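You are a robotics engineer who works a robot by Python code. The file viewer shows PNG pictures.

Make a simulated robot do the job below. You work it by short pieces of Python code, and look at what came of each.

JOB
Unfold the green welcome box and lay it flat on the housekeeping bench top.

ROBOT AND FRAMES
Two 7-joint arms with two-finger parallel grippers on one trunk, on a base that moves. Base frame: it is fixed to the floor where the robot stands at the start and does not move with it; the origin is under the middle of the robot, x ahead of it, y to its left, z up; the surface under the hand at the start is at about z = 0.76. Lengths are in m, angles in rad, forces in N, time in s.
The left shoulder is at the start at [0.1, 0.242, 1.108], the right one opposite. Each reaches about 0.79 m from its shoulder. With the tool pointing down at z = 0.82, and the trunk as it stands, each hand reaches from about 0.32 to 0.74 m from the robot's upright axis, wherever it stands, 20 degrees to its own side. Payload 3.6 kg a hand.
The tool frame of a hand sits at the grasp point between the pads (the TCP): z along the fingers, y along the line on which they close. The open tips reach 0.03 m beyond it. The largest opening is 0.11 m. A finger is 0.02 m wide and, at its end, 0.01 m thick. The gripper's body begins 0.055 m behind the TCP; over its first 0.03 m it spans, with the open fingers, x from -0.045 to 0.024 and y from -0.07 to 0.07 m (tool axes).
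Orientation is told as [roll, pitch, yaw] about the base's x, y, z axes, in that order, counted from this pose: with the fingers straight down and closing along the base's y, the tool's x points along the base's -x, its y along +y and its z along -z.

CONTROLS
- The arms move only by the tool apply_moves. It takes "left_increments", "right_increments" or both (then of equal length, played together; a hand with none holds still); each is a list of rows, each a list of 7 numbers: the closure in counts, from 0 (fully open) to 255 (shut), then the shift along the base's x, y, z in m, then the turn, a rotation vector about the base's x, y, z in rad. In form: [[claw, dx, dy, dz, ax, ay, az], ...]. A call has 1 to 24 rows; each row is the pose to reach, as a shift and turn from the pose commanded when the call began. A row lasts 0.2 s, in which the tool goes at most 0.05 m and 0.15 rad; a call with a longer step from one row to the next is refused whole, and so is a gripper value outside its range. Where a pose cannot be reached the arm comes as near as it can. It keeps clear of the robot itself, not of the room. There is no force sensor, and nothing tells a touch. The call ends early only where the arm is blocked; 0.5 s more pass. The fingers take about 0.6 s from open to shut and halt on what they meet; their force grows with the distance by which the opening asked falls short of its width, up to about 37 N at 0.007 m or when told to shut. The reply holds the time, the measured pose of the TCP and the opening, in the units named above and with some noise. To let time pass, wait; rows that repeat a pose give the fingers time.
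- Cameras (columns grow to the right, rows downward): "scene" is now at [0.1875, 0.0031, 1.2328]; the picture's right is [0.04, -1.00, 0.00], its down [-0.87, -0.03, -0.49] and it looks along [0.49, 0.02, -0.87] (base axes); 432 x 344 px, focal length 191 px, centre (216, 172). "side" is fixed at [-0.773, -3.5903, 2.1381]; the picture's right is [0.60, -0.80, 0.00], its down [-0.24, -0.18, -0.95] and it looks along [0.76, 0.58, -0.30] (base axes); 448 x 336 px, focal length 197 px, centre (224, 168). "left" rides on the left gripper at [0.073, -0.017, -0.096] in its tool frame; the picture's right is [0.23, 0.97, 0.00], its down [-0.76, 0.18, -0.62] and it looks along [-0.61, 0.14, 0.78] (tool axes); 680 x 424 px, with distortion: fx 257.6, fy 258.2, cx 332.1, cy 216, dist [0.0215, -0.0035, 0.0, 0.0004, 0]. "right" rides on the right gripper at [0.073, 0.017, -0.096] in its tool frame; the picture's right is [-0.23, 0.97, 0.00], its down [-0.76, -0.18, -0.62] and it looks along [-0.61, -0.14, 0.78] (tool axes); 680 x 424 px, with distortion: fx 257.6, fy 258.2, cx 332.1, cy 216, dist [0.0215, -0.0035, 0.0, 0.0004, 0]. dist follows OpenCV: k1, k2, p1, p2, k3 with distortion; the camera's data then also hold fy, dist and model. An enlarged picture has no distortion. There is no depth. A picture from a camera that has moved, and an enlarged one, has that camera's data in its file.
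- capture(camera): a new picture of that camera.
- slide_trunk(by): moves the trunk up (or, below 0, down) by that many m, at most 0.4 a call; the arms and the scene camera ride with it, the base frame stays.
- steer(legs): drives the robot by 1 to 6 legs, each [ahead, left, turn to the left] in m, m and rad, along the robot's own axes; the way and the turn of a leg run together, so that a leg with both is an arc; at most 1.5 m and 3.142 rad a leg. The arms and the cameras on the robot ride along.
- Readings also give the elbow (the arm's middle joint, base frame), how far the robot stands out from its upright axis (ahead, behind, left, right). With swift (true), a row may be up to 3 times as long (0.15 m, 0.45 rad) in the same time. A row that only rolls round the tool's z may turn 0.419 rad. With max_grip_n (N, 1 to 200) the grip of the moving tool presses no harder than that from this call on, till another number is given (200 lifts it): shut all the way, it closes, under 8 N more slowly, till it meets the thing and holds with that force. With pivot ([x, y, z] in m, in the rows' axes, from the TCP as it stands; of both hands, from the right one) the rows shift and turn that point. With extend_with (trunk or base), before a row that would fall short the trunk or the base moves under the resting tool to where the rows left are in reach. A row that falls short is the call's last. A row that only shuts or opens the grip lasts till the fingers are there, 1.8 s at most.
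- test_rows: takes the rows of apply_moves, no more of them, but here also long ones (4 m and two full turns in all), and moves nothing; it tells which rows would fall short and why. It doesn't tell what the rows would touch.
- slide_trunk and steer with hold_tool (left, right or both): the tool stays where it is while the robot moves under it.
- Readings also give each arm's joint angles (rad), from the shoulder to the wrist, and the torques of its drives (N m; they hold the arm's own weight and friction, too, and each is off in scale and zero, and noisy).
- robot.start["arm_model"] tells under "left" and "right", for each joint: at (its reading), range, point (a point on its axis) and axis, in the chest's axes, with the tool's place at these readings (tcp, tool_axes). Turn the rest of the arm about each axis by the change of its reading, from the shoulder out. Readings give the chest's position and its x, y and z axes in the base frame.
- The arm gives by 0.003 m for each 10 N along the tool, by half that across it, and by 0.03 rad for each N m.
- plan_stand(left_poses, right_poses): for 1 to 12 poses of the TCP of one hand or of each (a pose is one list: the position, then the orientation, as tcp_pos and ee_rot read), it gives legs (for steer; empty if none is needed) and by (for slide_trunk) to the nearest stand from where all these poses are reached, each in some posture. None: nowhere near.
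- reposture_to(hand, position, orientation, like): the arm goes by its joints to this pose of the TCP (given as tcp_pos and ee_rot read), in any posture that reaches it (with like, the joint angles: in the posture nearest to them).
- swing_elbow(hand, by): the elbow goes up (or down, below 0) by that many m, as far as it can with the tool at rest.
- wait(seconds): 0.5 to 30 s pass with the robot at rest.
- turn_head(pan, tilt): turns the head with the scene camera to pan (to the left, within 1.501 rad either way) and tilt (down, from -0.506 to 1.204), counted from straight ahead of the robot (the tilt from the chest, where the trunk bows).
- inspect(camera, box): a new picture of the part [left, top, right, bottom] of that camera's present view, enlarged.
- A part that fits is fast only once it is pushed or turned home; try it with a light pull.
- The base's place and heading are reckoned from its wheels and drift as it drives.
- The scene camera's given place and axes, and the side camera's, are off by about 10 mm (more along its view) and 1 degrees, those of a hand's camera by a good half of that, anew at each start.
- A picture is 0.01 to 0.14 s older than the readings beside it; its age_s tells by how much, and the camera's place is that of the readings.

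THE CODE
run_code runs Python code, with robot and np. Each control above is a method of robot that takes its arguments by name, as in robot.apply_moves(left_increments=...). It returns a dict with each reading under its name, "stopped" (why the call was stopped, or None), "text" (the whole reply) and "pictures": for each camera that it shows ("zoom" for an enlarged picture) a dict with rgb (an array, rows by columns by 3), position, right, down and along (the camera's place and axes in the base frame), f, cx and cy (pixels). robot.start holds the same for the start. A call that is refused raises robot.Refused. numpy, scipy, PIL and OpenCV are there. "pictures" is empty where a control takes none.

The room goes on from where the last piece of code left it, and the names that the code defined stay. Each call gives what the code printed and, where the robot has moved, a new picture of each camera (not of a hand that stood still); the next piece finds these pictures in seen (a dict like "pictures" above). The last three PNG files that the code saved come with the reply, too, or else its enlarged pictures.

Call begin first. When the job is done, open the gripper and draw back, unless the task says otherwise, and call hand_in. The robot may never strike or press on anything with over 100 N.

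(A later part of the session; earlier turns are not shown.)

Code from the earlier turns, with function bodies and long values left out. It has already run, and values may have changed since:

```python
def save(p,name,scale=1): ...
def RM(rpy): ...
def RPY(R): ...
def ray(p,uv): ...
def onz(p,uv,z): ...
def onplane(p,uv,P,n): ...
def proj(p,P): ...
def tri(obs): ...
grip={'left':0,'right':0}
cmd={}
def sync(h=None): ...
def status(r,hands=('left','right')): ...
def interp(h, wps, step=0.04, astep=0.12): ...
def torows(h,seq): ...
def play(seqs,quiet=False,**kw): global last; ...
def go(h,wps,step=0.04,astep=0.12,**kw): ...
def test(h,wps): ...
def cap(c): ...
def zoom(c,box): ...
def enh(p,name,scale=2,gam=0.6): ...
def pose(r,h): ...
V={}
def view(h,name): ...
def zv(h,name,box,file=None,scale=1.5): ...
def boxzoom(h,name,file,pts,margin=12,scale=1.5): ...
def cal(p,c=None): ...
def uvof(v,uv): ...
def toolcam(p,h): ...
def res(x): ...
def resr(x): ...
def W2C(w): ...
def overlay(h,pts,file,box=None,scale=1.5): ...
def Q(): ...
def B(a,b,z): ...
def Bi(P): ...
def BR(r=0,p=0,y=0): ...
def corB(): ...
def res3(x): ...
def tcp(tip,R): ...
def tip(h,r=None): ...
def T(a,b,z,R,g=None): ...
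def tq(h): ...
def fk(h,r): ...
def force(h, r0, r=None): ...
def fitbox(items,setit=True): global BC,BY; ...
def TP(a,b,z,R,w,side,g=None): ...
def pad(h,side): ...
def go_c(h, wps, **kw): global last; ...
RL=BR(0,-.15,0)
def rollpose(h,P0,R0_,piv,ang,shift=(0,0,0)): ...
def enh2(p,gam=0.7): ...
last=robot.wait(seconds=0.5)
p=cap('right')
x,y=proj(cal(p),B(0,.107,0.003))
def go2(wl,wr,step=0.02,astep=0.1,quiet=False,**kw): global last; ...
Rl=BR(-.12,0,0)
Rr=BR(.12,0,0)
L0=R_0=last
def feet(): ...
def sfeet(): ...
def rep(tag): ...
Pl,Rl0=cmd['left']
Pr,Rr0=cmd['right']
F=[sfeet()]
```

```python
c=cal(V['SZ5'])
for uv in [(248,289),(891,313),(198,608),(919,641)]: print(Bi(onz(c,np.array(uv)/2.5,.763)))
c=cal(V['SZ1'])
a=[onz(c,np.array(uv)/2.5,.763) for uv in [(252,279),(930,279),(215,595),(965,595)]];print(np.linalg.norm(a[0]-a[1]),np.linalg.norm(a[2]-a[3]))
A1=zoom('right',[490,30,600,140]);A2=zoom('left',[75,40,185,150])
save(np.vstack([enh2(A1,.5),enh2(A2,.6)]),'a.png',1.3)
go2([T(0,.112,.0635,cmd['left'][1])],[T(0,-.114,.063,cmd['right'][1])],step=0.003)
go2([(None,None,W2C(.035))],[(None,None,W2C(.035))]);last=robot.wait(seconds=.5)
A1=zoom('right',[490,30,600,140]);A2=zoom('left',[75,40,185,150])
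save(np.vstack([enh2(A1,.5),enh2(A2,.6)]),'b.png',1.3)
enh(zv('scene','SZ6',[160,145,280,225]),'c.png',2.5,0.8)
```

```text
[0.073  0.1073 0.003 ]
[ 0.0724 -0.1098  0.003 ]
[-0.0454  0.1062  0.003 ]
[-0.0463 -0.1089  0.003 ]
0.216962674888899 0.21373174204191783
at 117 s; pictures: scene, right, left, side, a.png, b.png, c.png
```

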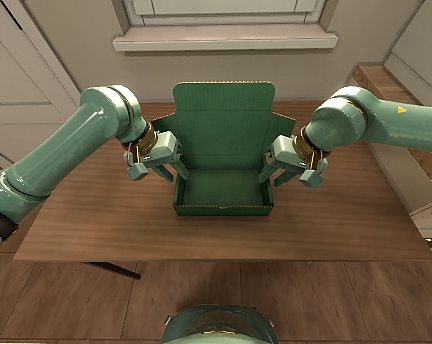

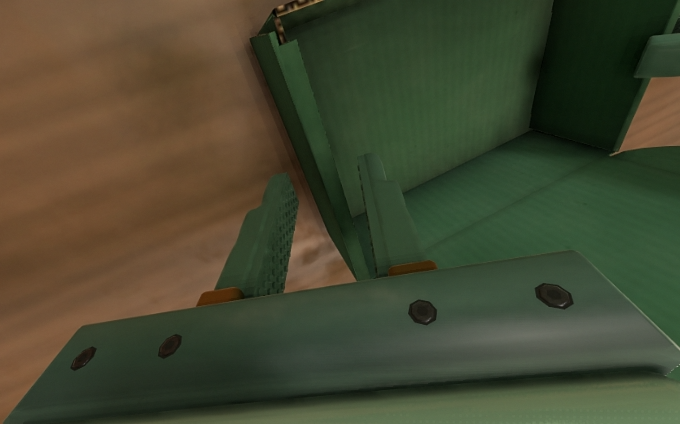

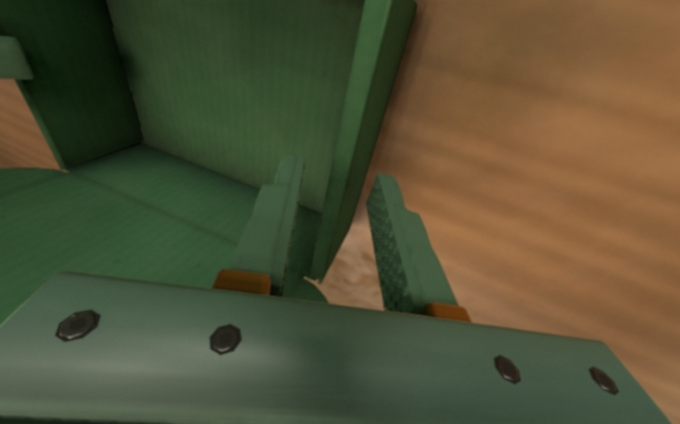

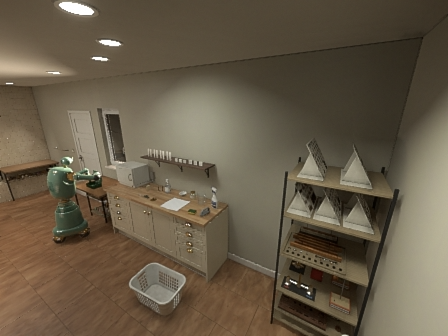

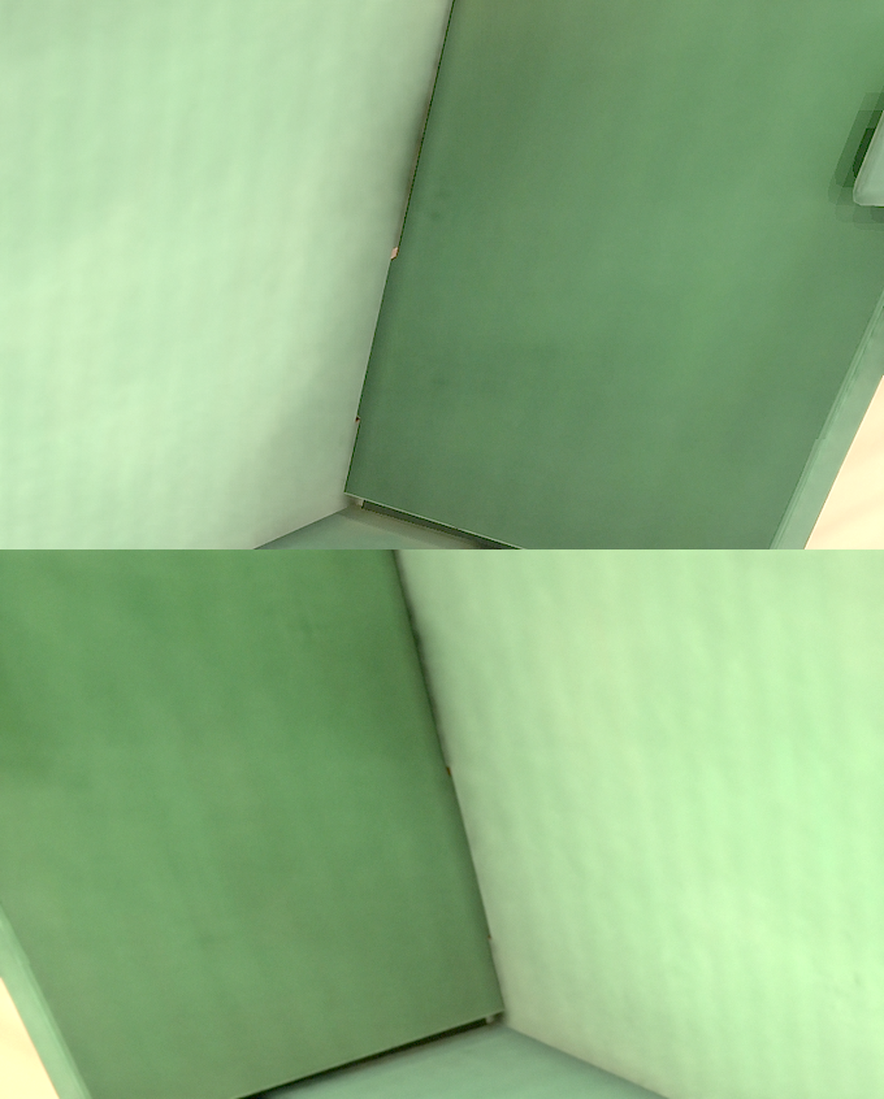

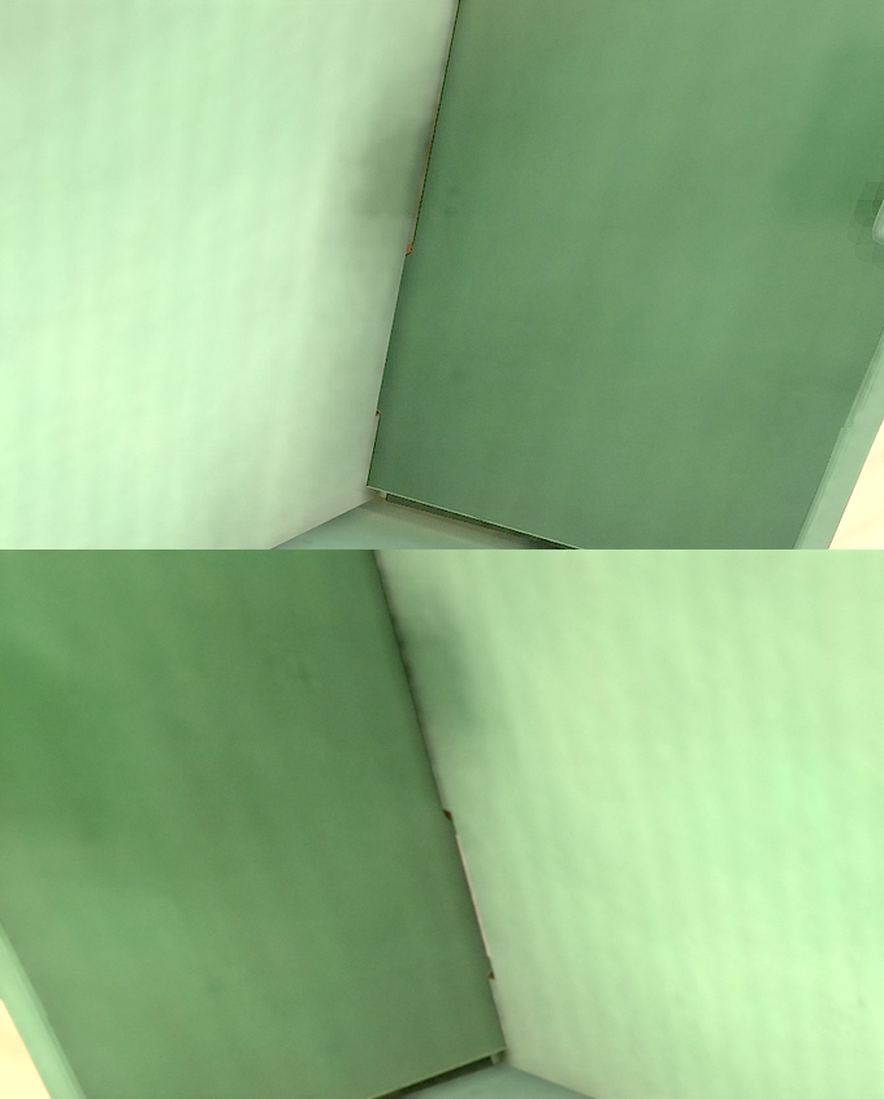

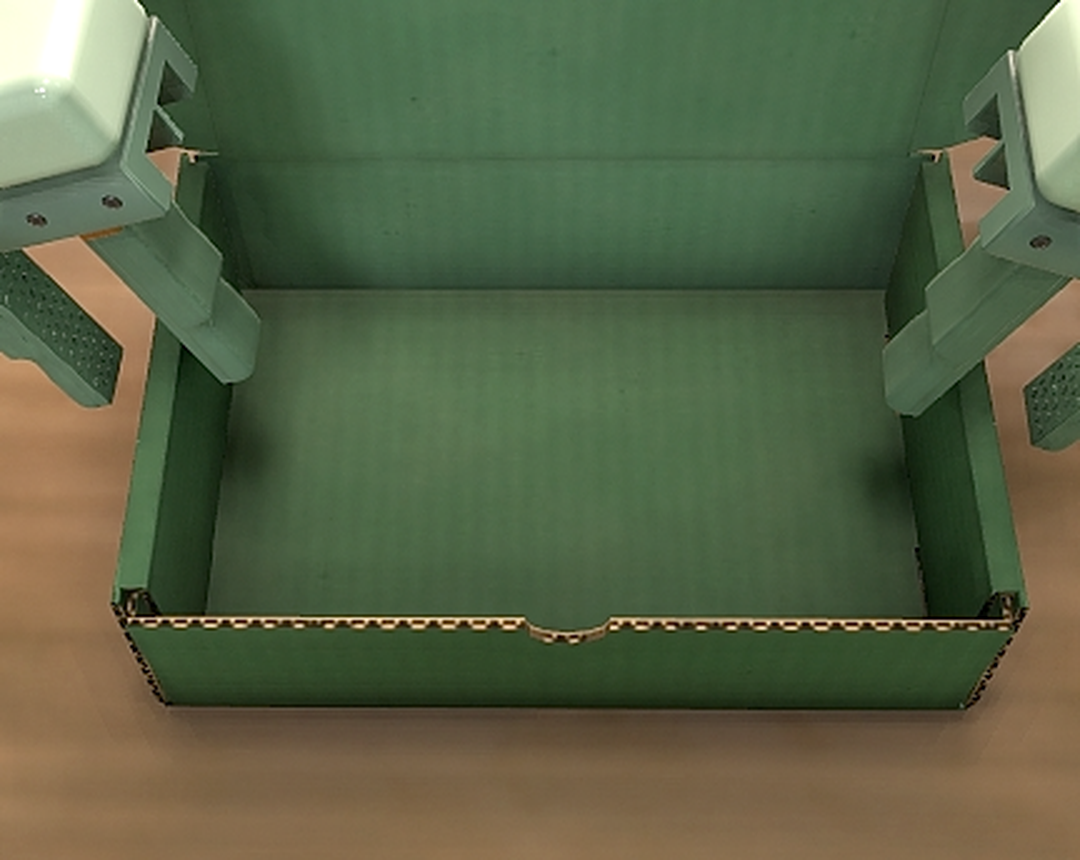

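```python
fitbox([('SZ6',2.5,[('B',(966,709)),('D',(166,705)),('C',(112,603)),('A',(1028,608))])])
sync()
go2([T(0,.1125,.10,BR(-.2,0,0))],[T(0,-.125,.12,BR(.37,0,0))])
go2([T(0,.1125,.09,BR())],[T(0,-.2,.2,BR(.6,0,0),0)],step=0.04)
go('left',[T(0,.1125,.035,BR())],step=0.02)
go('left',[(None,None,255)],max_grip_n=25)
test('left',[T(0,.1125,.15,BR()),T(0,.05,.13,BR(-1.2,0,0))])
test('right',[T(0,-.12,.28,BR(1.3,0,0)),T(0.02,-.06,.34,BR(1.3,0,0))])
```

```text
box [0.435  0.2353 0.0934] [ 0.3 -0.1 -0.4  0.   0.4 -0.  -0.2  0.1]
t=120.1 stopped=None
 left pos [0.4241 0.3458 0.8237] rpy [0.001 0.003 0.096] w 0.0350 err [-0.0004 -0.0015 -0.0023]
t=121.7 stopped=None
 left pos [0.4238 0.3473 0.8252] rpy [0.001 0.    0.093] w 0.0090 err [-0.0007 -0.     -0.0008]
every row is in reach
every row is in reach
at 122 s; pictures: scene, right, left, side
```

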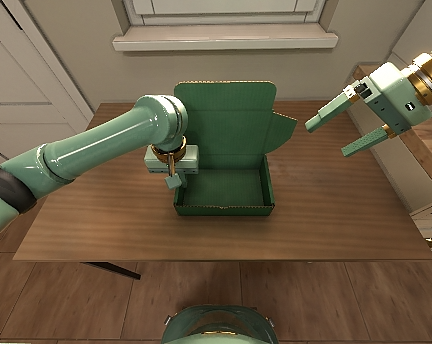

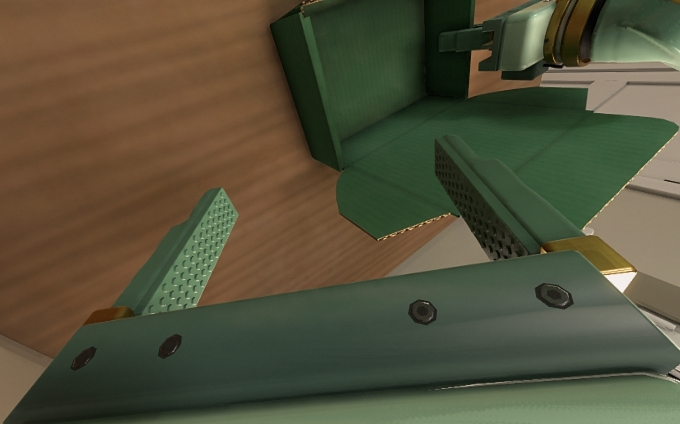

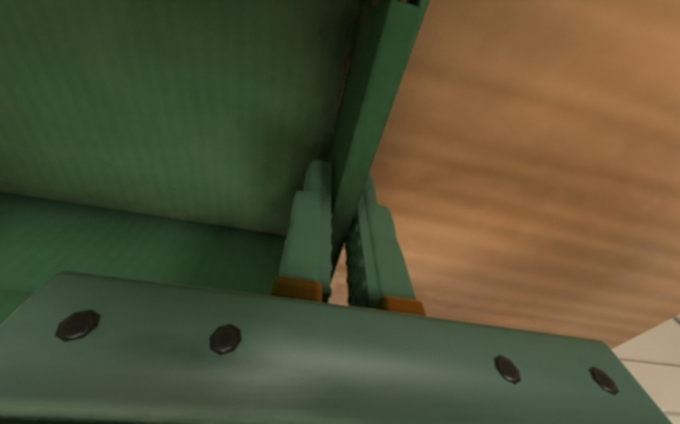

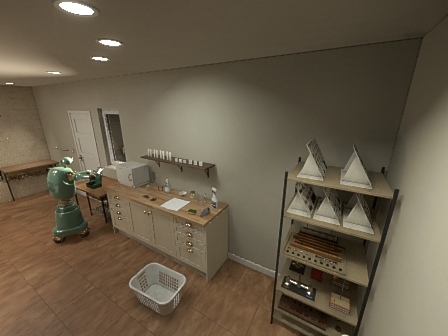

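```python
go('right',[T(0,-.22,.24,BR(1.0,0,0))])
go('left',[T(0,.1125,.06,BR()),T(0,.1125,.09,BR(-.5,0,0)),T(0,.1125,.10,BR(-1.1,0,0))],step=0.015,astep=0.07)
Pl,Rl=pose(last,'left');tl=tip('left')
D=Rl@BR().T
def HB(a,b,z): return tl+D@(B(a,b,z)-B(0,.1125,.035))
print(Bi(HB(0,-.11,0)))
tg=Bi(HB(0,-.11,0))
go('right',[T(0.03,tg[1]-.085,tg[2]-.02,BR(1.45,0,0))])
p=cap('right');p['hand']='right'
for a,fn in ((-.04,'a.png'),(.04,'b.png')):
    x,y=proj(cal(p),HB(a,-.109,0));print(x,y)
    enh(zoom('right',[x-55,max(0,y-40),x+55,max(0,y-40)+80]),fn,1.5,0.7)
```

```text
t=123.2 stopped=None
 right pos [ 0.4572 -0.0081  1.0182] rpy [0.998 0.005 0.08 ] w 0.1100 err [-0.0008  0.0016  0.0015]
t=127.5 stopped=None
 left pos [0.4208 0.3748 0.8717] rpy [-1.092  0.003  0.097] w 0.0090 err [-0.0011 -0.     -0.0024]
[-0.0001 -0.0209  0.2788]
t=128.7 stopped=None
 right pos [0.4779 0.1047 1.0221] rpy [1.447 0.005 0.095] w 0.1100 err [ 0.0003  0.0026 -0.0004]
345.94878530421505 4.121767982922989
366.9426972941533 133.00689567033385
at 129 s; pictures: scene, right, left, side, a.png, b.png
```

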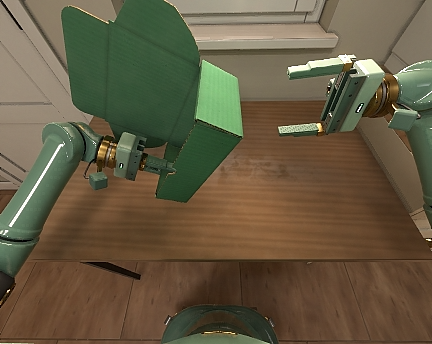

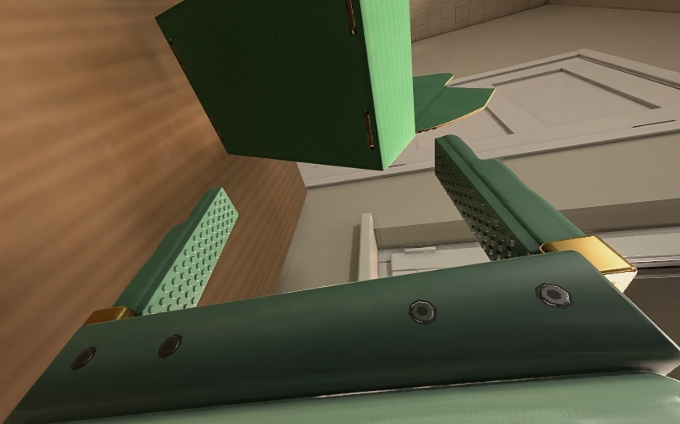

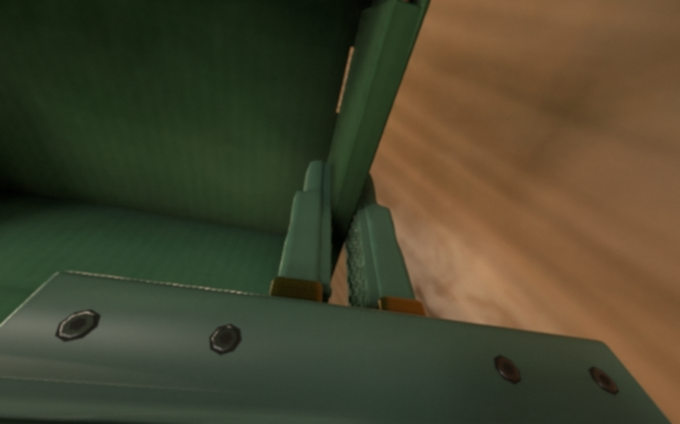

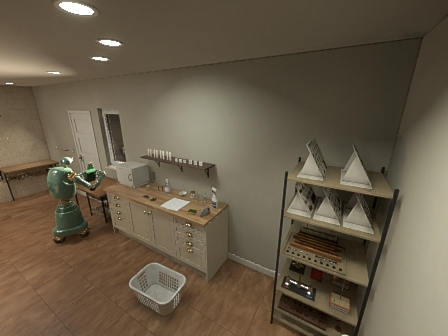

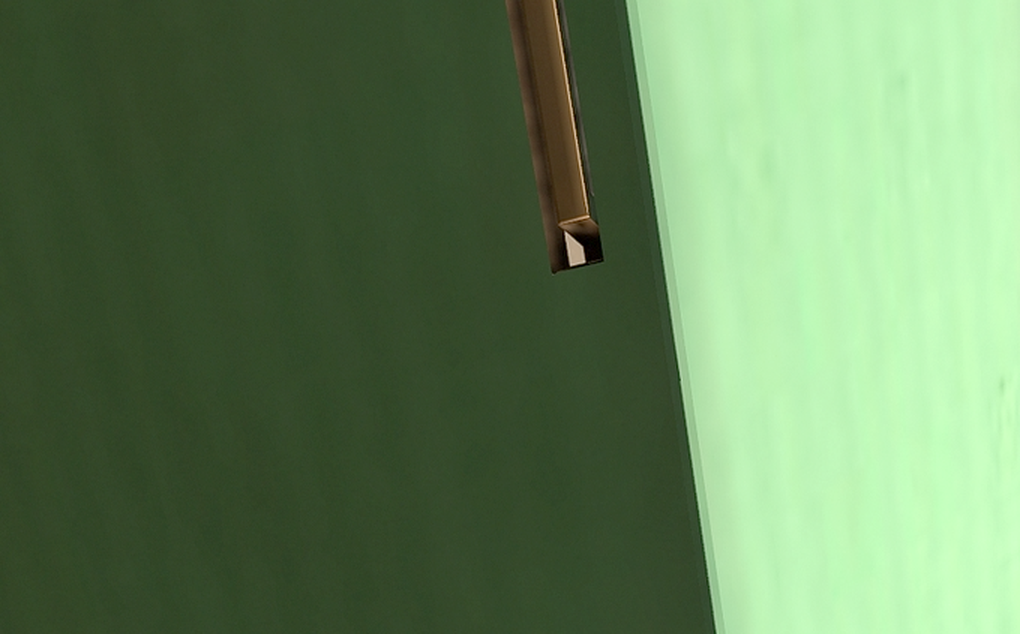

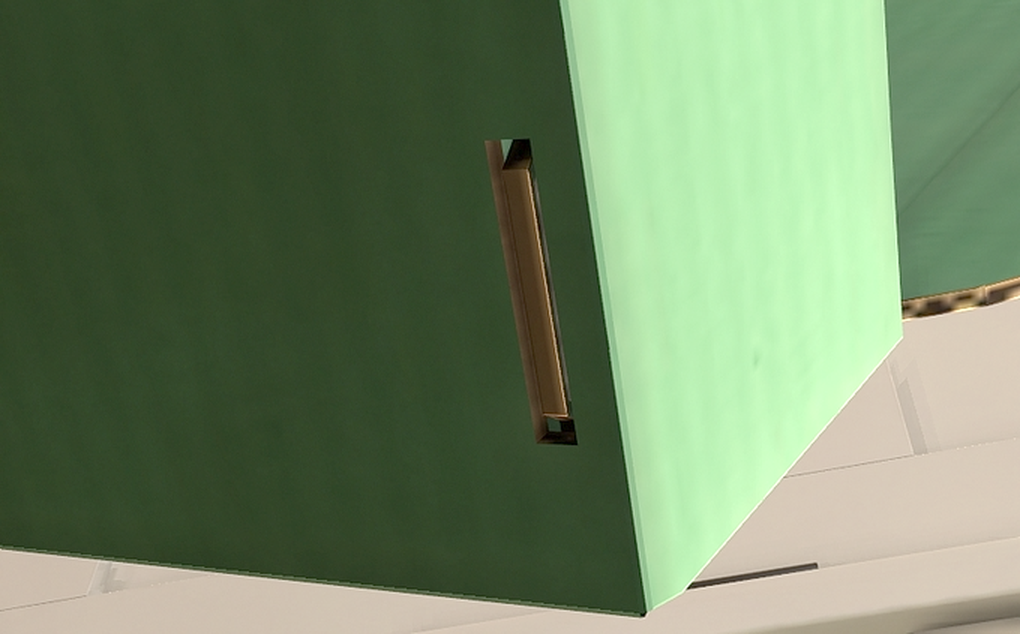

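```python
go('right',[T(0,-.22,.24,BR(1.0,0,0))],quiet=True)
go('left',[T(0,.1125,.09,BR(-.5,0,0)),T(0,.1125,.06,BR()),T(0,.1125,.035,BR())],step=0.015,astep=0.07)
A1=zoom('left',[290,20,400,130])
go('left',[(None,None,W2C(.035))],max_grip_n=200);last=robot.wait(seconds=.5)
A2=zoom('left',[290,20,400,130])
save(np.vstack([enh2(A1,.5),enh2(A2,.5)]),'a.png',1.2)
go('left',[T(0,.1125,.10,BR())],quiet=True)
enh(zv('scene','SZ7',[160,145,280,225]),'c.png',2.5,0.8)
save(zoom('side',[120,150,240,230]),'b.png',2.5)
```

```text
t=134.3 stopped=None
 left pos [0.4239 0.3478 0.825 ] rpy [ 0.003 -0.001  0.092] w 0.0090 err [-0.0006  0.0005 -0.001 ]
t=134.8 stopped=None
 left pos [0.4245 0.3468 0.8256] rpy [0.003 0.001 0.092] w 0.0350 err [-0.     -0.0005 -0.0004]
at 136 s; pictures: scene, right, left, side, a.png, c.png, b.png
```

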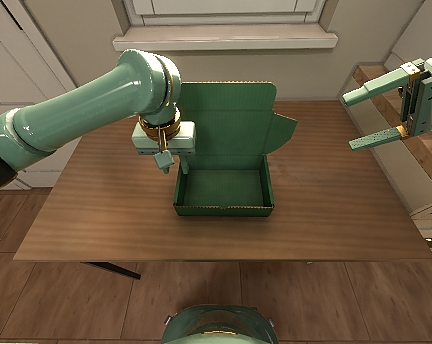

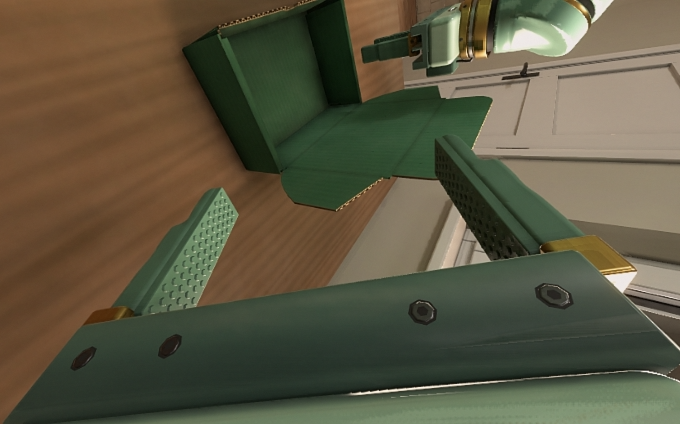

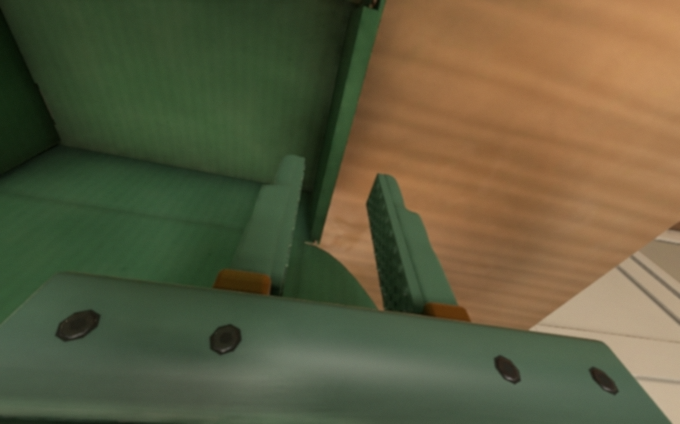

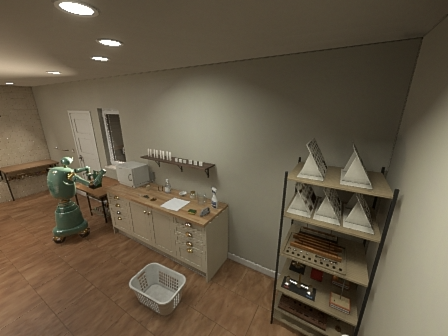

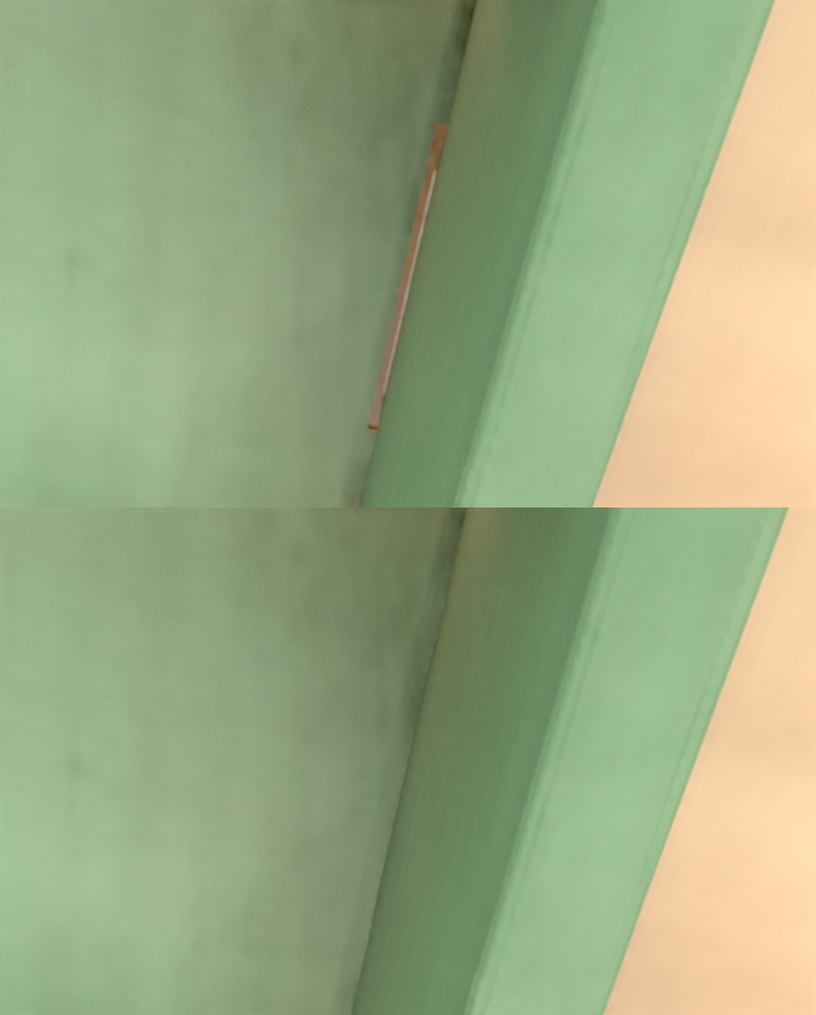

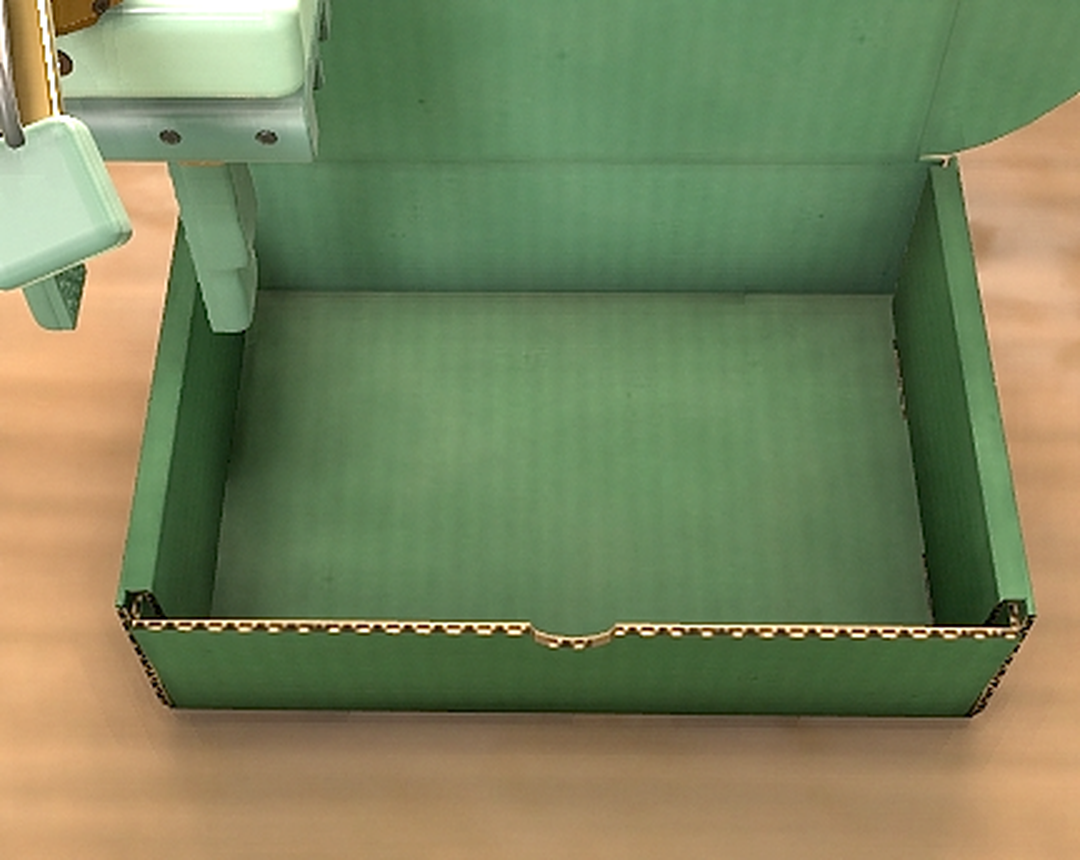

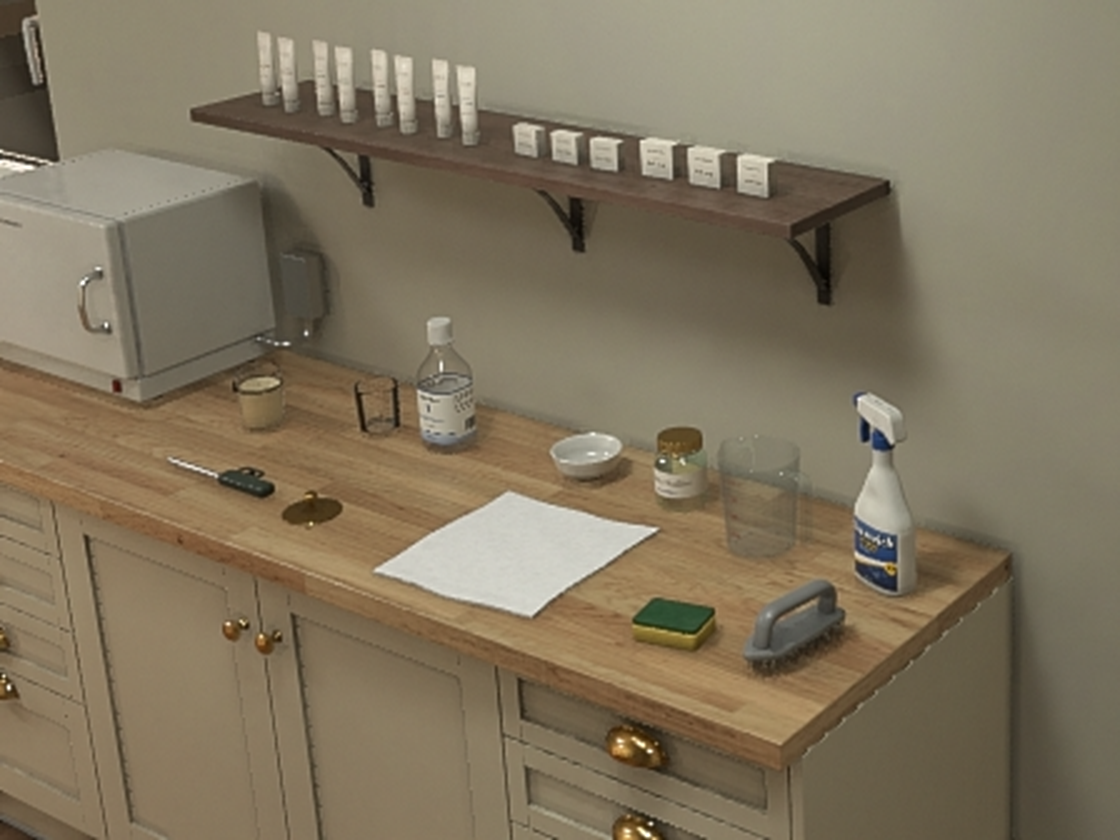

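```python
fitbox([('SZ7',2.5,[('B',(974,716)),('D',(173,708)),('C',(116,605)),('A',(1036,615))])])
sync();RL=BR(0,-.15,0)
go2([T(.0,.06,.10,RL,W2C(.06)),T(.01,.055,.01,RL)],[T(0,-.16,.16,BR(.4,0,0),W2C(.03)),T(0,-.1125,.11,BR(0,0,0))],step=0.03)
sync();go('left',[T(.01,.055,.007,RL)],quiet=True);L0=last
go_c('left',[T(.01,.055,-.004,RL)]);print(force('left',L0))
p=cap('left');p['hand']='left';x,y=proj(cal(p),B(.04,-.107,0.003));print(x,y)
GB=[x-56,y-35,x+56,y+35]
def gauge():
    a=enh2(zoom('left',GB),0.7);return a[40:400,220:480]
F=[gauge()]
Rr=BR(-.06,0,0)
go('right',[T(0,-.1125,.10,Rr),T(0,-.1125,.05,Rr)],step=0.02);R_0=last
go_c('right',[(None,None,255)]);F.append(gauge())
Pr,Rr0=cmd['right']
for ang in [.05,.10,.15,.2]:
    ok=go_c('right',[rollpose('right',Pr,Rr0,B(0,-.1175,.06),ang,(0,0,.002))]);F.append(gauge())
    print(ang,Bi(tip('right')),last['right_grip_width'],force('right',R_0),force('left',L0))
    if not ok: break
save(np.hstack(F),'a.png',1.1)
```

```text
box [0.4339 0.2329 0.0879] [ 0.2 -0.1 -0.7 -0.1  0.6  0.1 -0.1  0.1]
[  3.2  -1.4 -13.9]
11.231700322322013 165.35655755705554
Traceback (most recent call last):
  File "code40", line 11, in <module>
    F=[gauge()]
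       ~~~~~^^
  File "code40", line 10, in gauge
    a=enh2(zoom('left',GB),0.7);return a[40:400,220:480]
           ~~~~^^^^^^^^^^^
  File "code5", line 56, in zoom
    def zoom(c,box): return robot.inspect(camera=c,box=[int(b) for b in box])['pictures']['zoom']
                            ~~~~~~~~~~~~~^^^^^^^^^^^^^^^^^^^^^^^^^^^^^^^^^^^^
Refused: -44 is not a number from 0 to 680
at 141 s; pictures: scene, right, left, side
```

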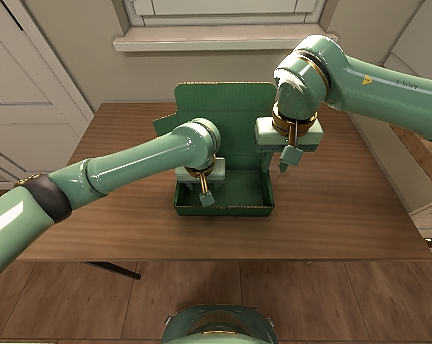

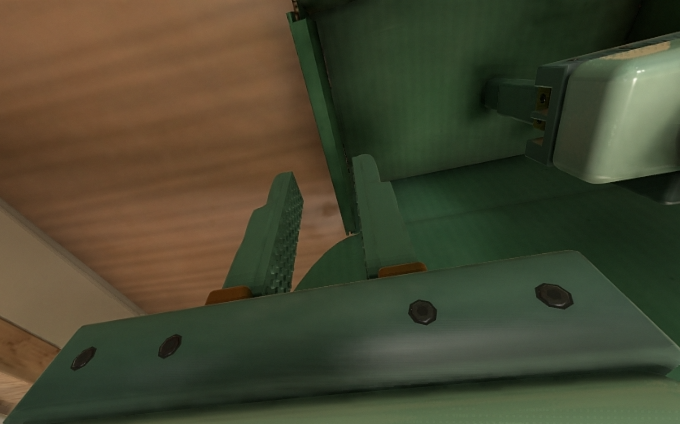

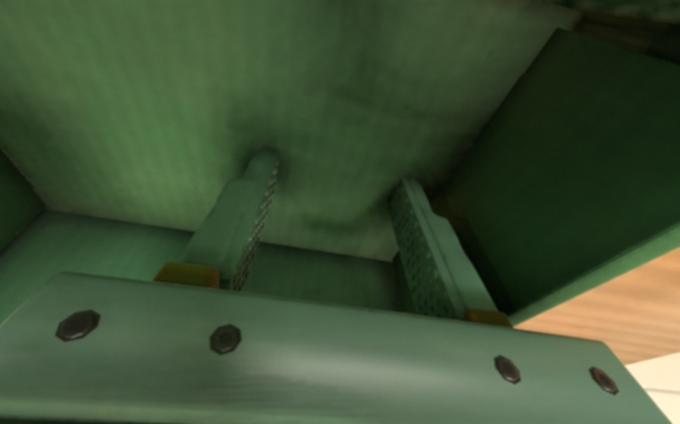

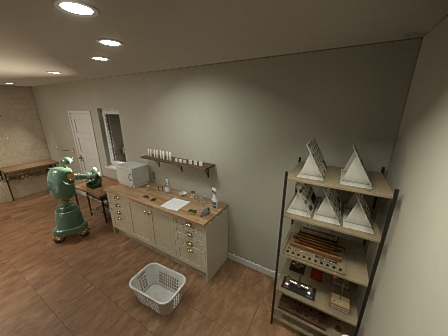

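```python
GB=[0,145,110,215]
def gauge():
    a=enh2(zoom('left',GB),0.7);return a[:,40:400]
F=[gauge()]
Rr=BR(-.05,0,0)
go('right',[T(0,-.1125,.10,Rr),T(0,-.1125,.05,Rr)],step=0.02);R_0=last
go_c('right',[(None,None,255)]);F.append(gauge())
Pr,Rr0=cmd['right']
for ang in [.05,.10,.15,.2]:
    ok=go_c('right',[rollpose('right',Pr,Rr0,B(0,-.1175,.06),ang,(0,0,.002))]);F.append(gauge())
    print(ang,Bi(tip('right')),last['right_grip_width'],force('right',R_0),force('left',L0))
    if not ok: break
def grid(F,n=3):
    F=F+[F[0]*0]*((-len(F))%n);return np.vstack([np.hstack(F[i:i+n]) for i in range(0,len(F),n)])
save(grid(F),'a.png',1.2)
```

```text
t=142.2 stopped=None
 right pos [0.4436 0.1235 0.8413] rpy [-0.048  0.006  0.09 ] w 0.0299 err [-0.      0.0011  0.0003]
0.05 [ 0.0006 -0.1116  0.0529] 0.0087 [-0.5  2.1  5.5] [  4.1  -1.3 -15.2]
0.1 [ 0.0008 -0.1117  0.0515] 0.0085 [-0.7  3.9  8. ] [  4.4  -1.2 -15. ]
0.15 [ 0.001  -0.1105  0.0514] 0.0093 [-1.9  4.6  6.2] [  4.1  -0.3 -15.2]
0.2 [-0.0011 -0.11    0.0534] 0.0103 [0.5 6.  4.7] [  4.4  -1.5 -16. ]
at 145 s; pictures: scene, right, side, a.png
```

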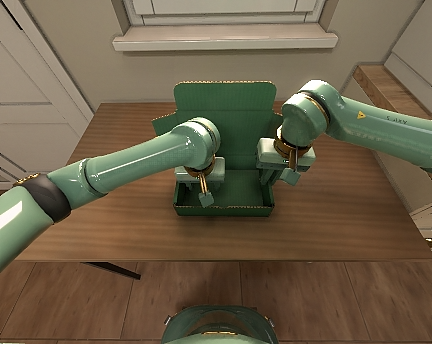

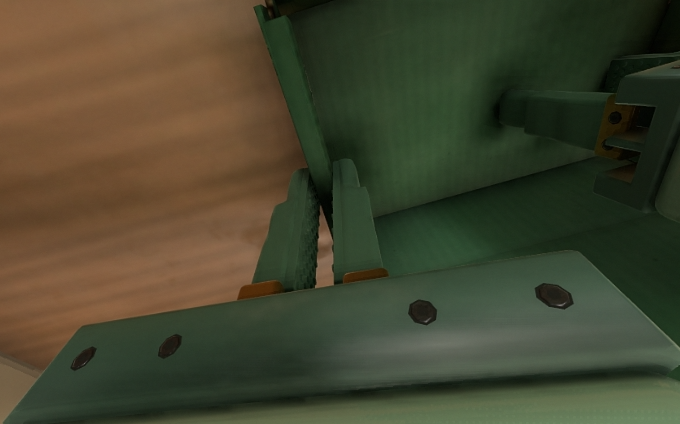

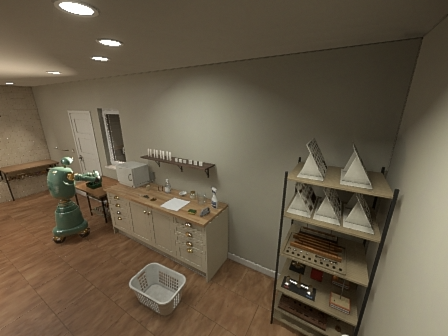

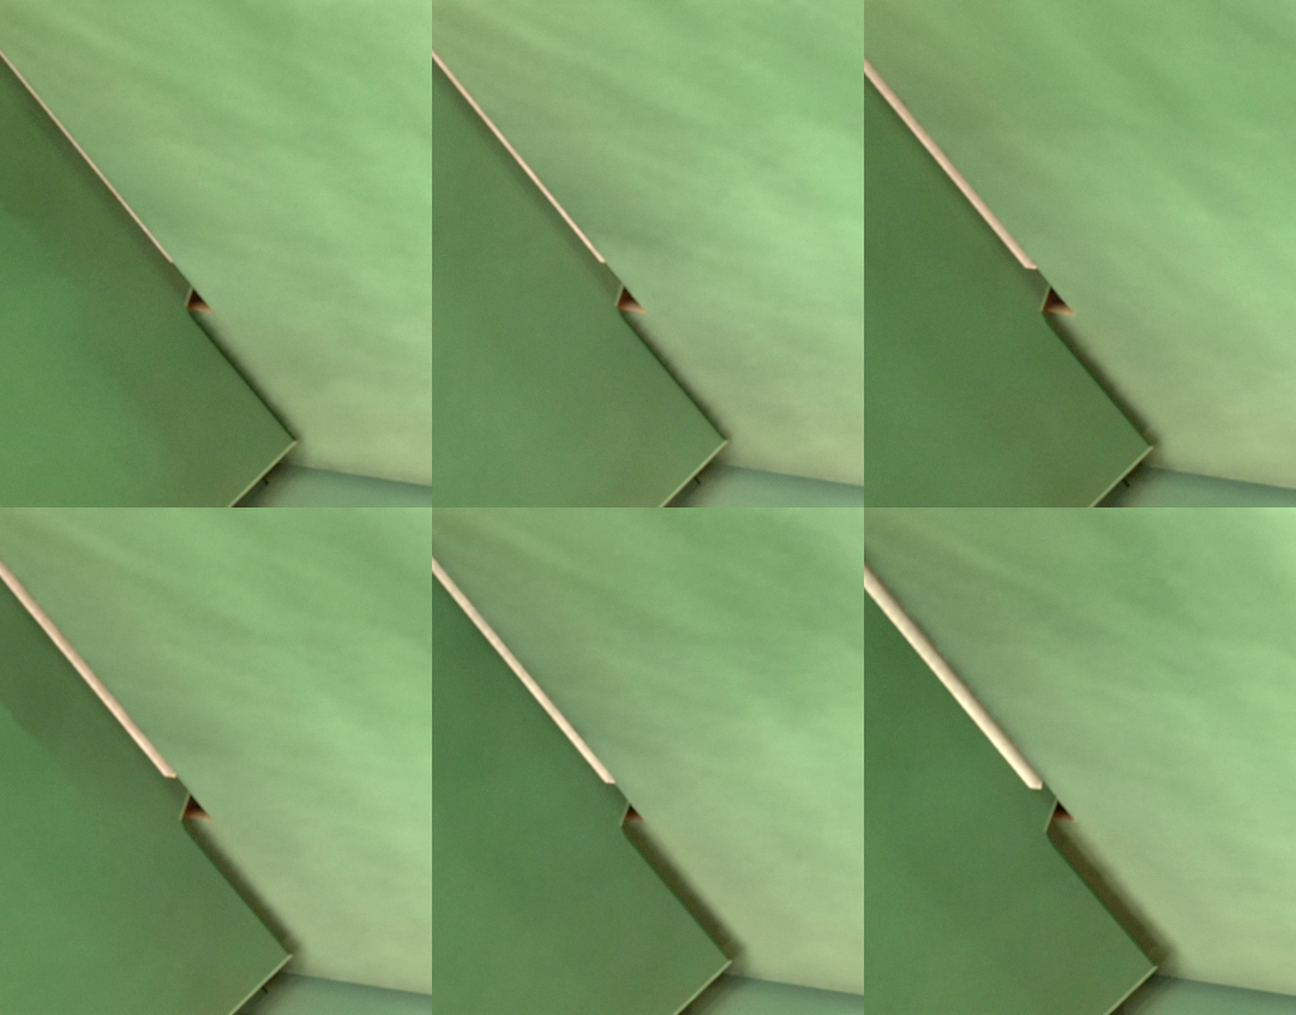

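```python
F=[gauge()]
for ang in [.24,.28,.32,.36,.40]:
    ok=go_c('right',[rollpose('right',Pr,Rr0,B(0,-.1175,.06),ang,(0,0,.002))]);F.append(gauge())
    print(ang,Bi(tip('right')),last['right_grip_width'],force('right',R_0),force('left',L0))
    if not ok: break
save(grid(F),'a.png',1.2)
enh(zv('scene','SZ8',[160,145,280,225]),'c.png',2.5,0.8)
```

```text
0.24 [-0.0007 -0.1096  0.0532] 0.011 [-0.3  4.8  6.9] [  4.2  -1.5 -15.6]
0.28 [ 0.0012 -0.1112  0.0523] 0.0117 [-1.1  4.4  5.4] [  3.6  -1.9 -14.7]
0.32 [ 0.0007 -0.1093  0.0541] 0.0122 [-1.1  4.9  6.3] [  3.2  -1.7 -14.7]
0.36 [ 0.0001 -0.1087  0.0548] 0.0127 [-1.   6.5  5.7] [  3.8  -1.5 -15.4]
0.4 [ 0.0008 -0.1079  0.0544] 0.0131 [-0.6  7.9  6.5] [  2.9  -2.  -14.7]
at 148 s; pictures: scene, right, side, a.png, c.png
```

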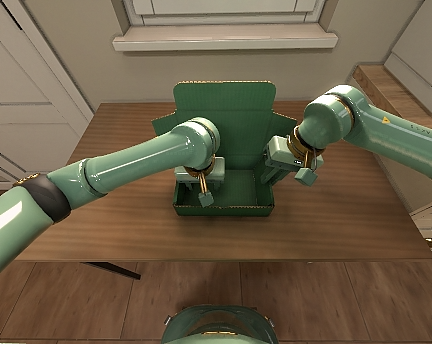

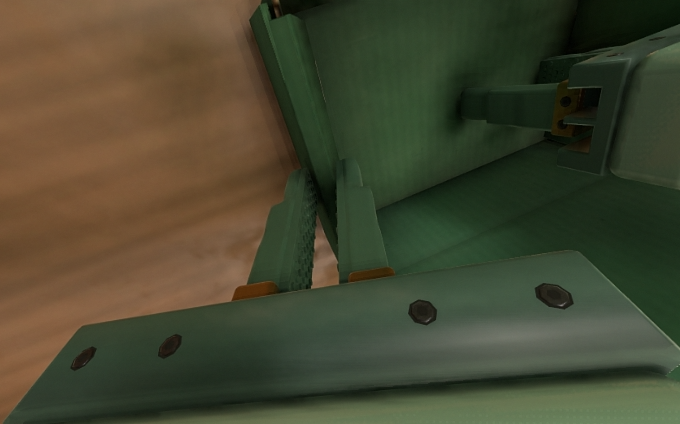

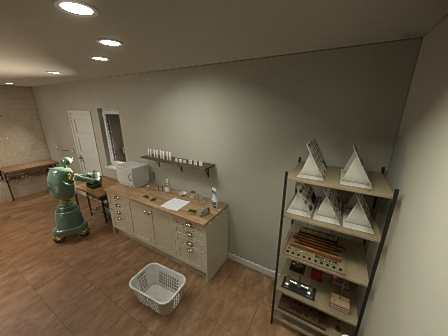

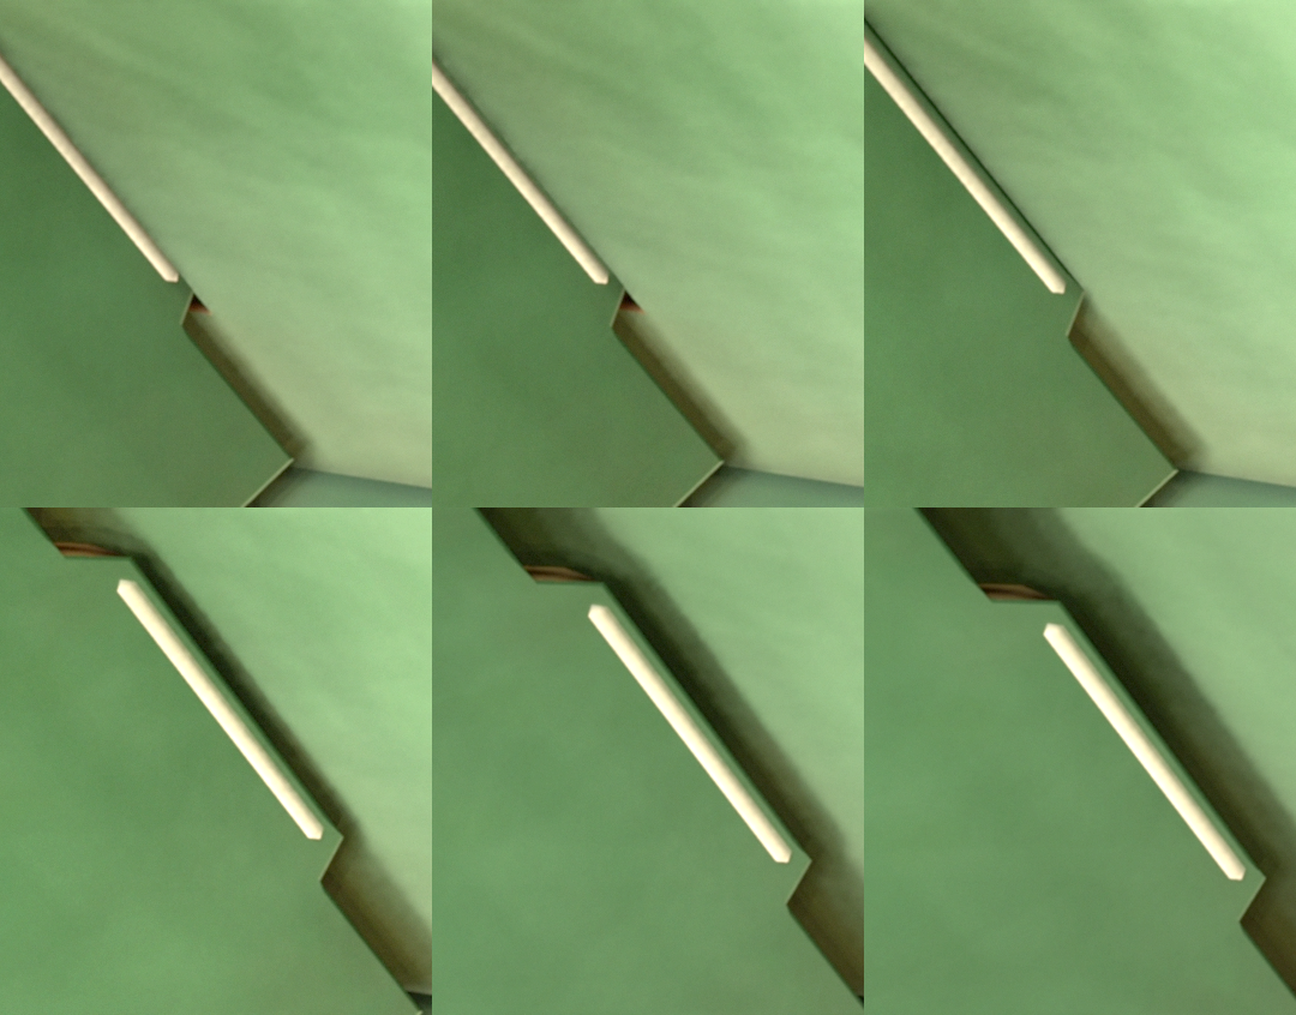

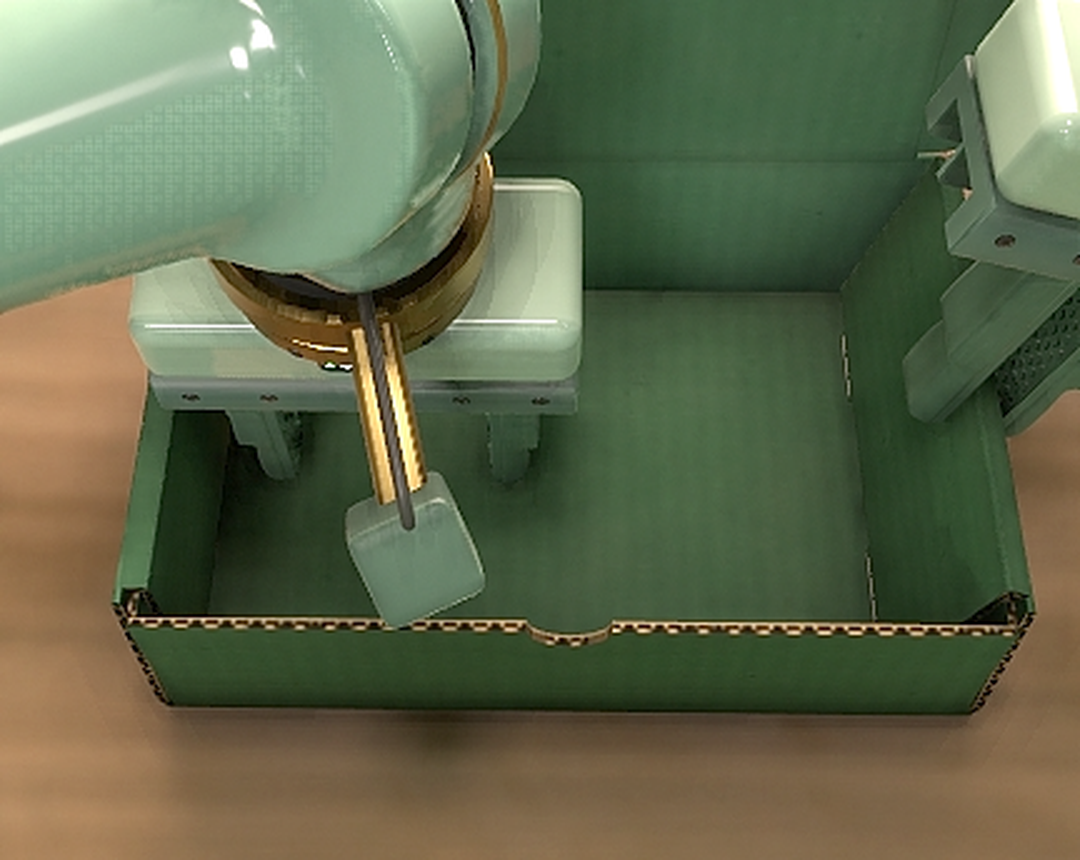

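```python
for ang,sh in [(.46,-.001),(.52,-.002),(.58,-.003),(.64,-.004)]:
    ok=go_c('right',[rollpose('right',Pr,Rr0,B(0,-.1175,.06),ang,(0,sh,.002))],astep=0.03)
    print(ang,Bi(tip('right')),last['right_grip_width'],force('right',R_0),force('left',L0))
    if not ok: break
enh(zoom('scene',[160,145,280,225]),'a.png',2,0.8)
go_c('right',[(None,None,W2C(.06))]);last=robot.wait(seconds=1)
enh(zv('scene','SZ8',[160,145,280,225]),'c.png',2,0.8)
```

```text
0.46 [ 0.001  -0.1094  0.055 ] 0.0143 [-2.2  4.4  4.5] [  4.1  -1.5 -16. ]
0.52 [ 0.0001 -0.1077  0.0549] 0.0148 [-0.4  2.5  4.2] [  2.2  -0.6 -14.2]
0.58 [ 0.0005 -0.1089  0.0561] 0.0158 [-0.6 -1.1  3.8] [  3.9  -1.3 -15.7]
0.64 [-0.0008 -0.1096  0.0578] 0.0154 [-0.7 -3.   2.9] [  2.1   0.8 -14.1]
at 153 s; pictures: scene, right, side, a.png, c.png
```

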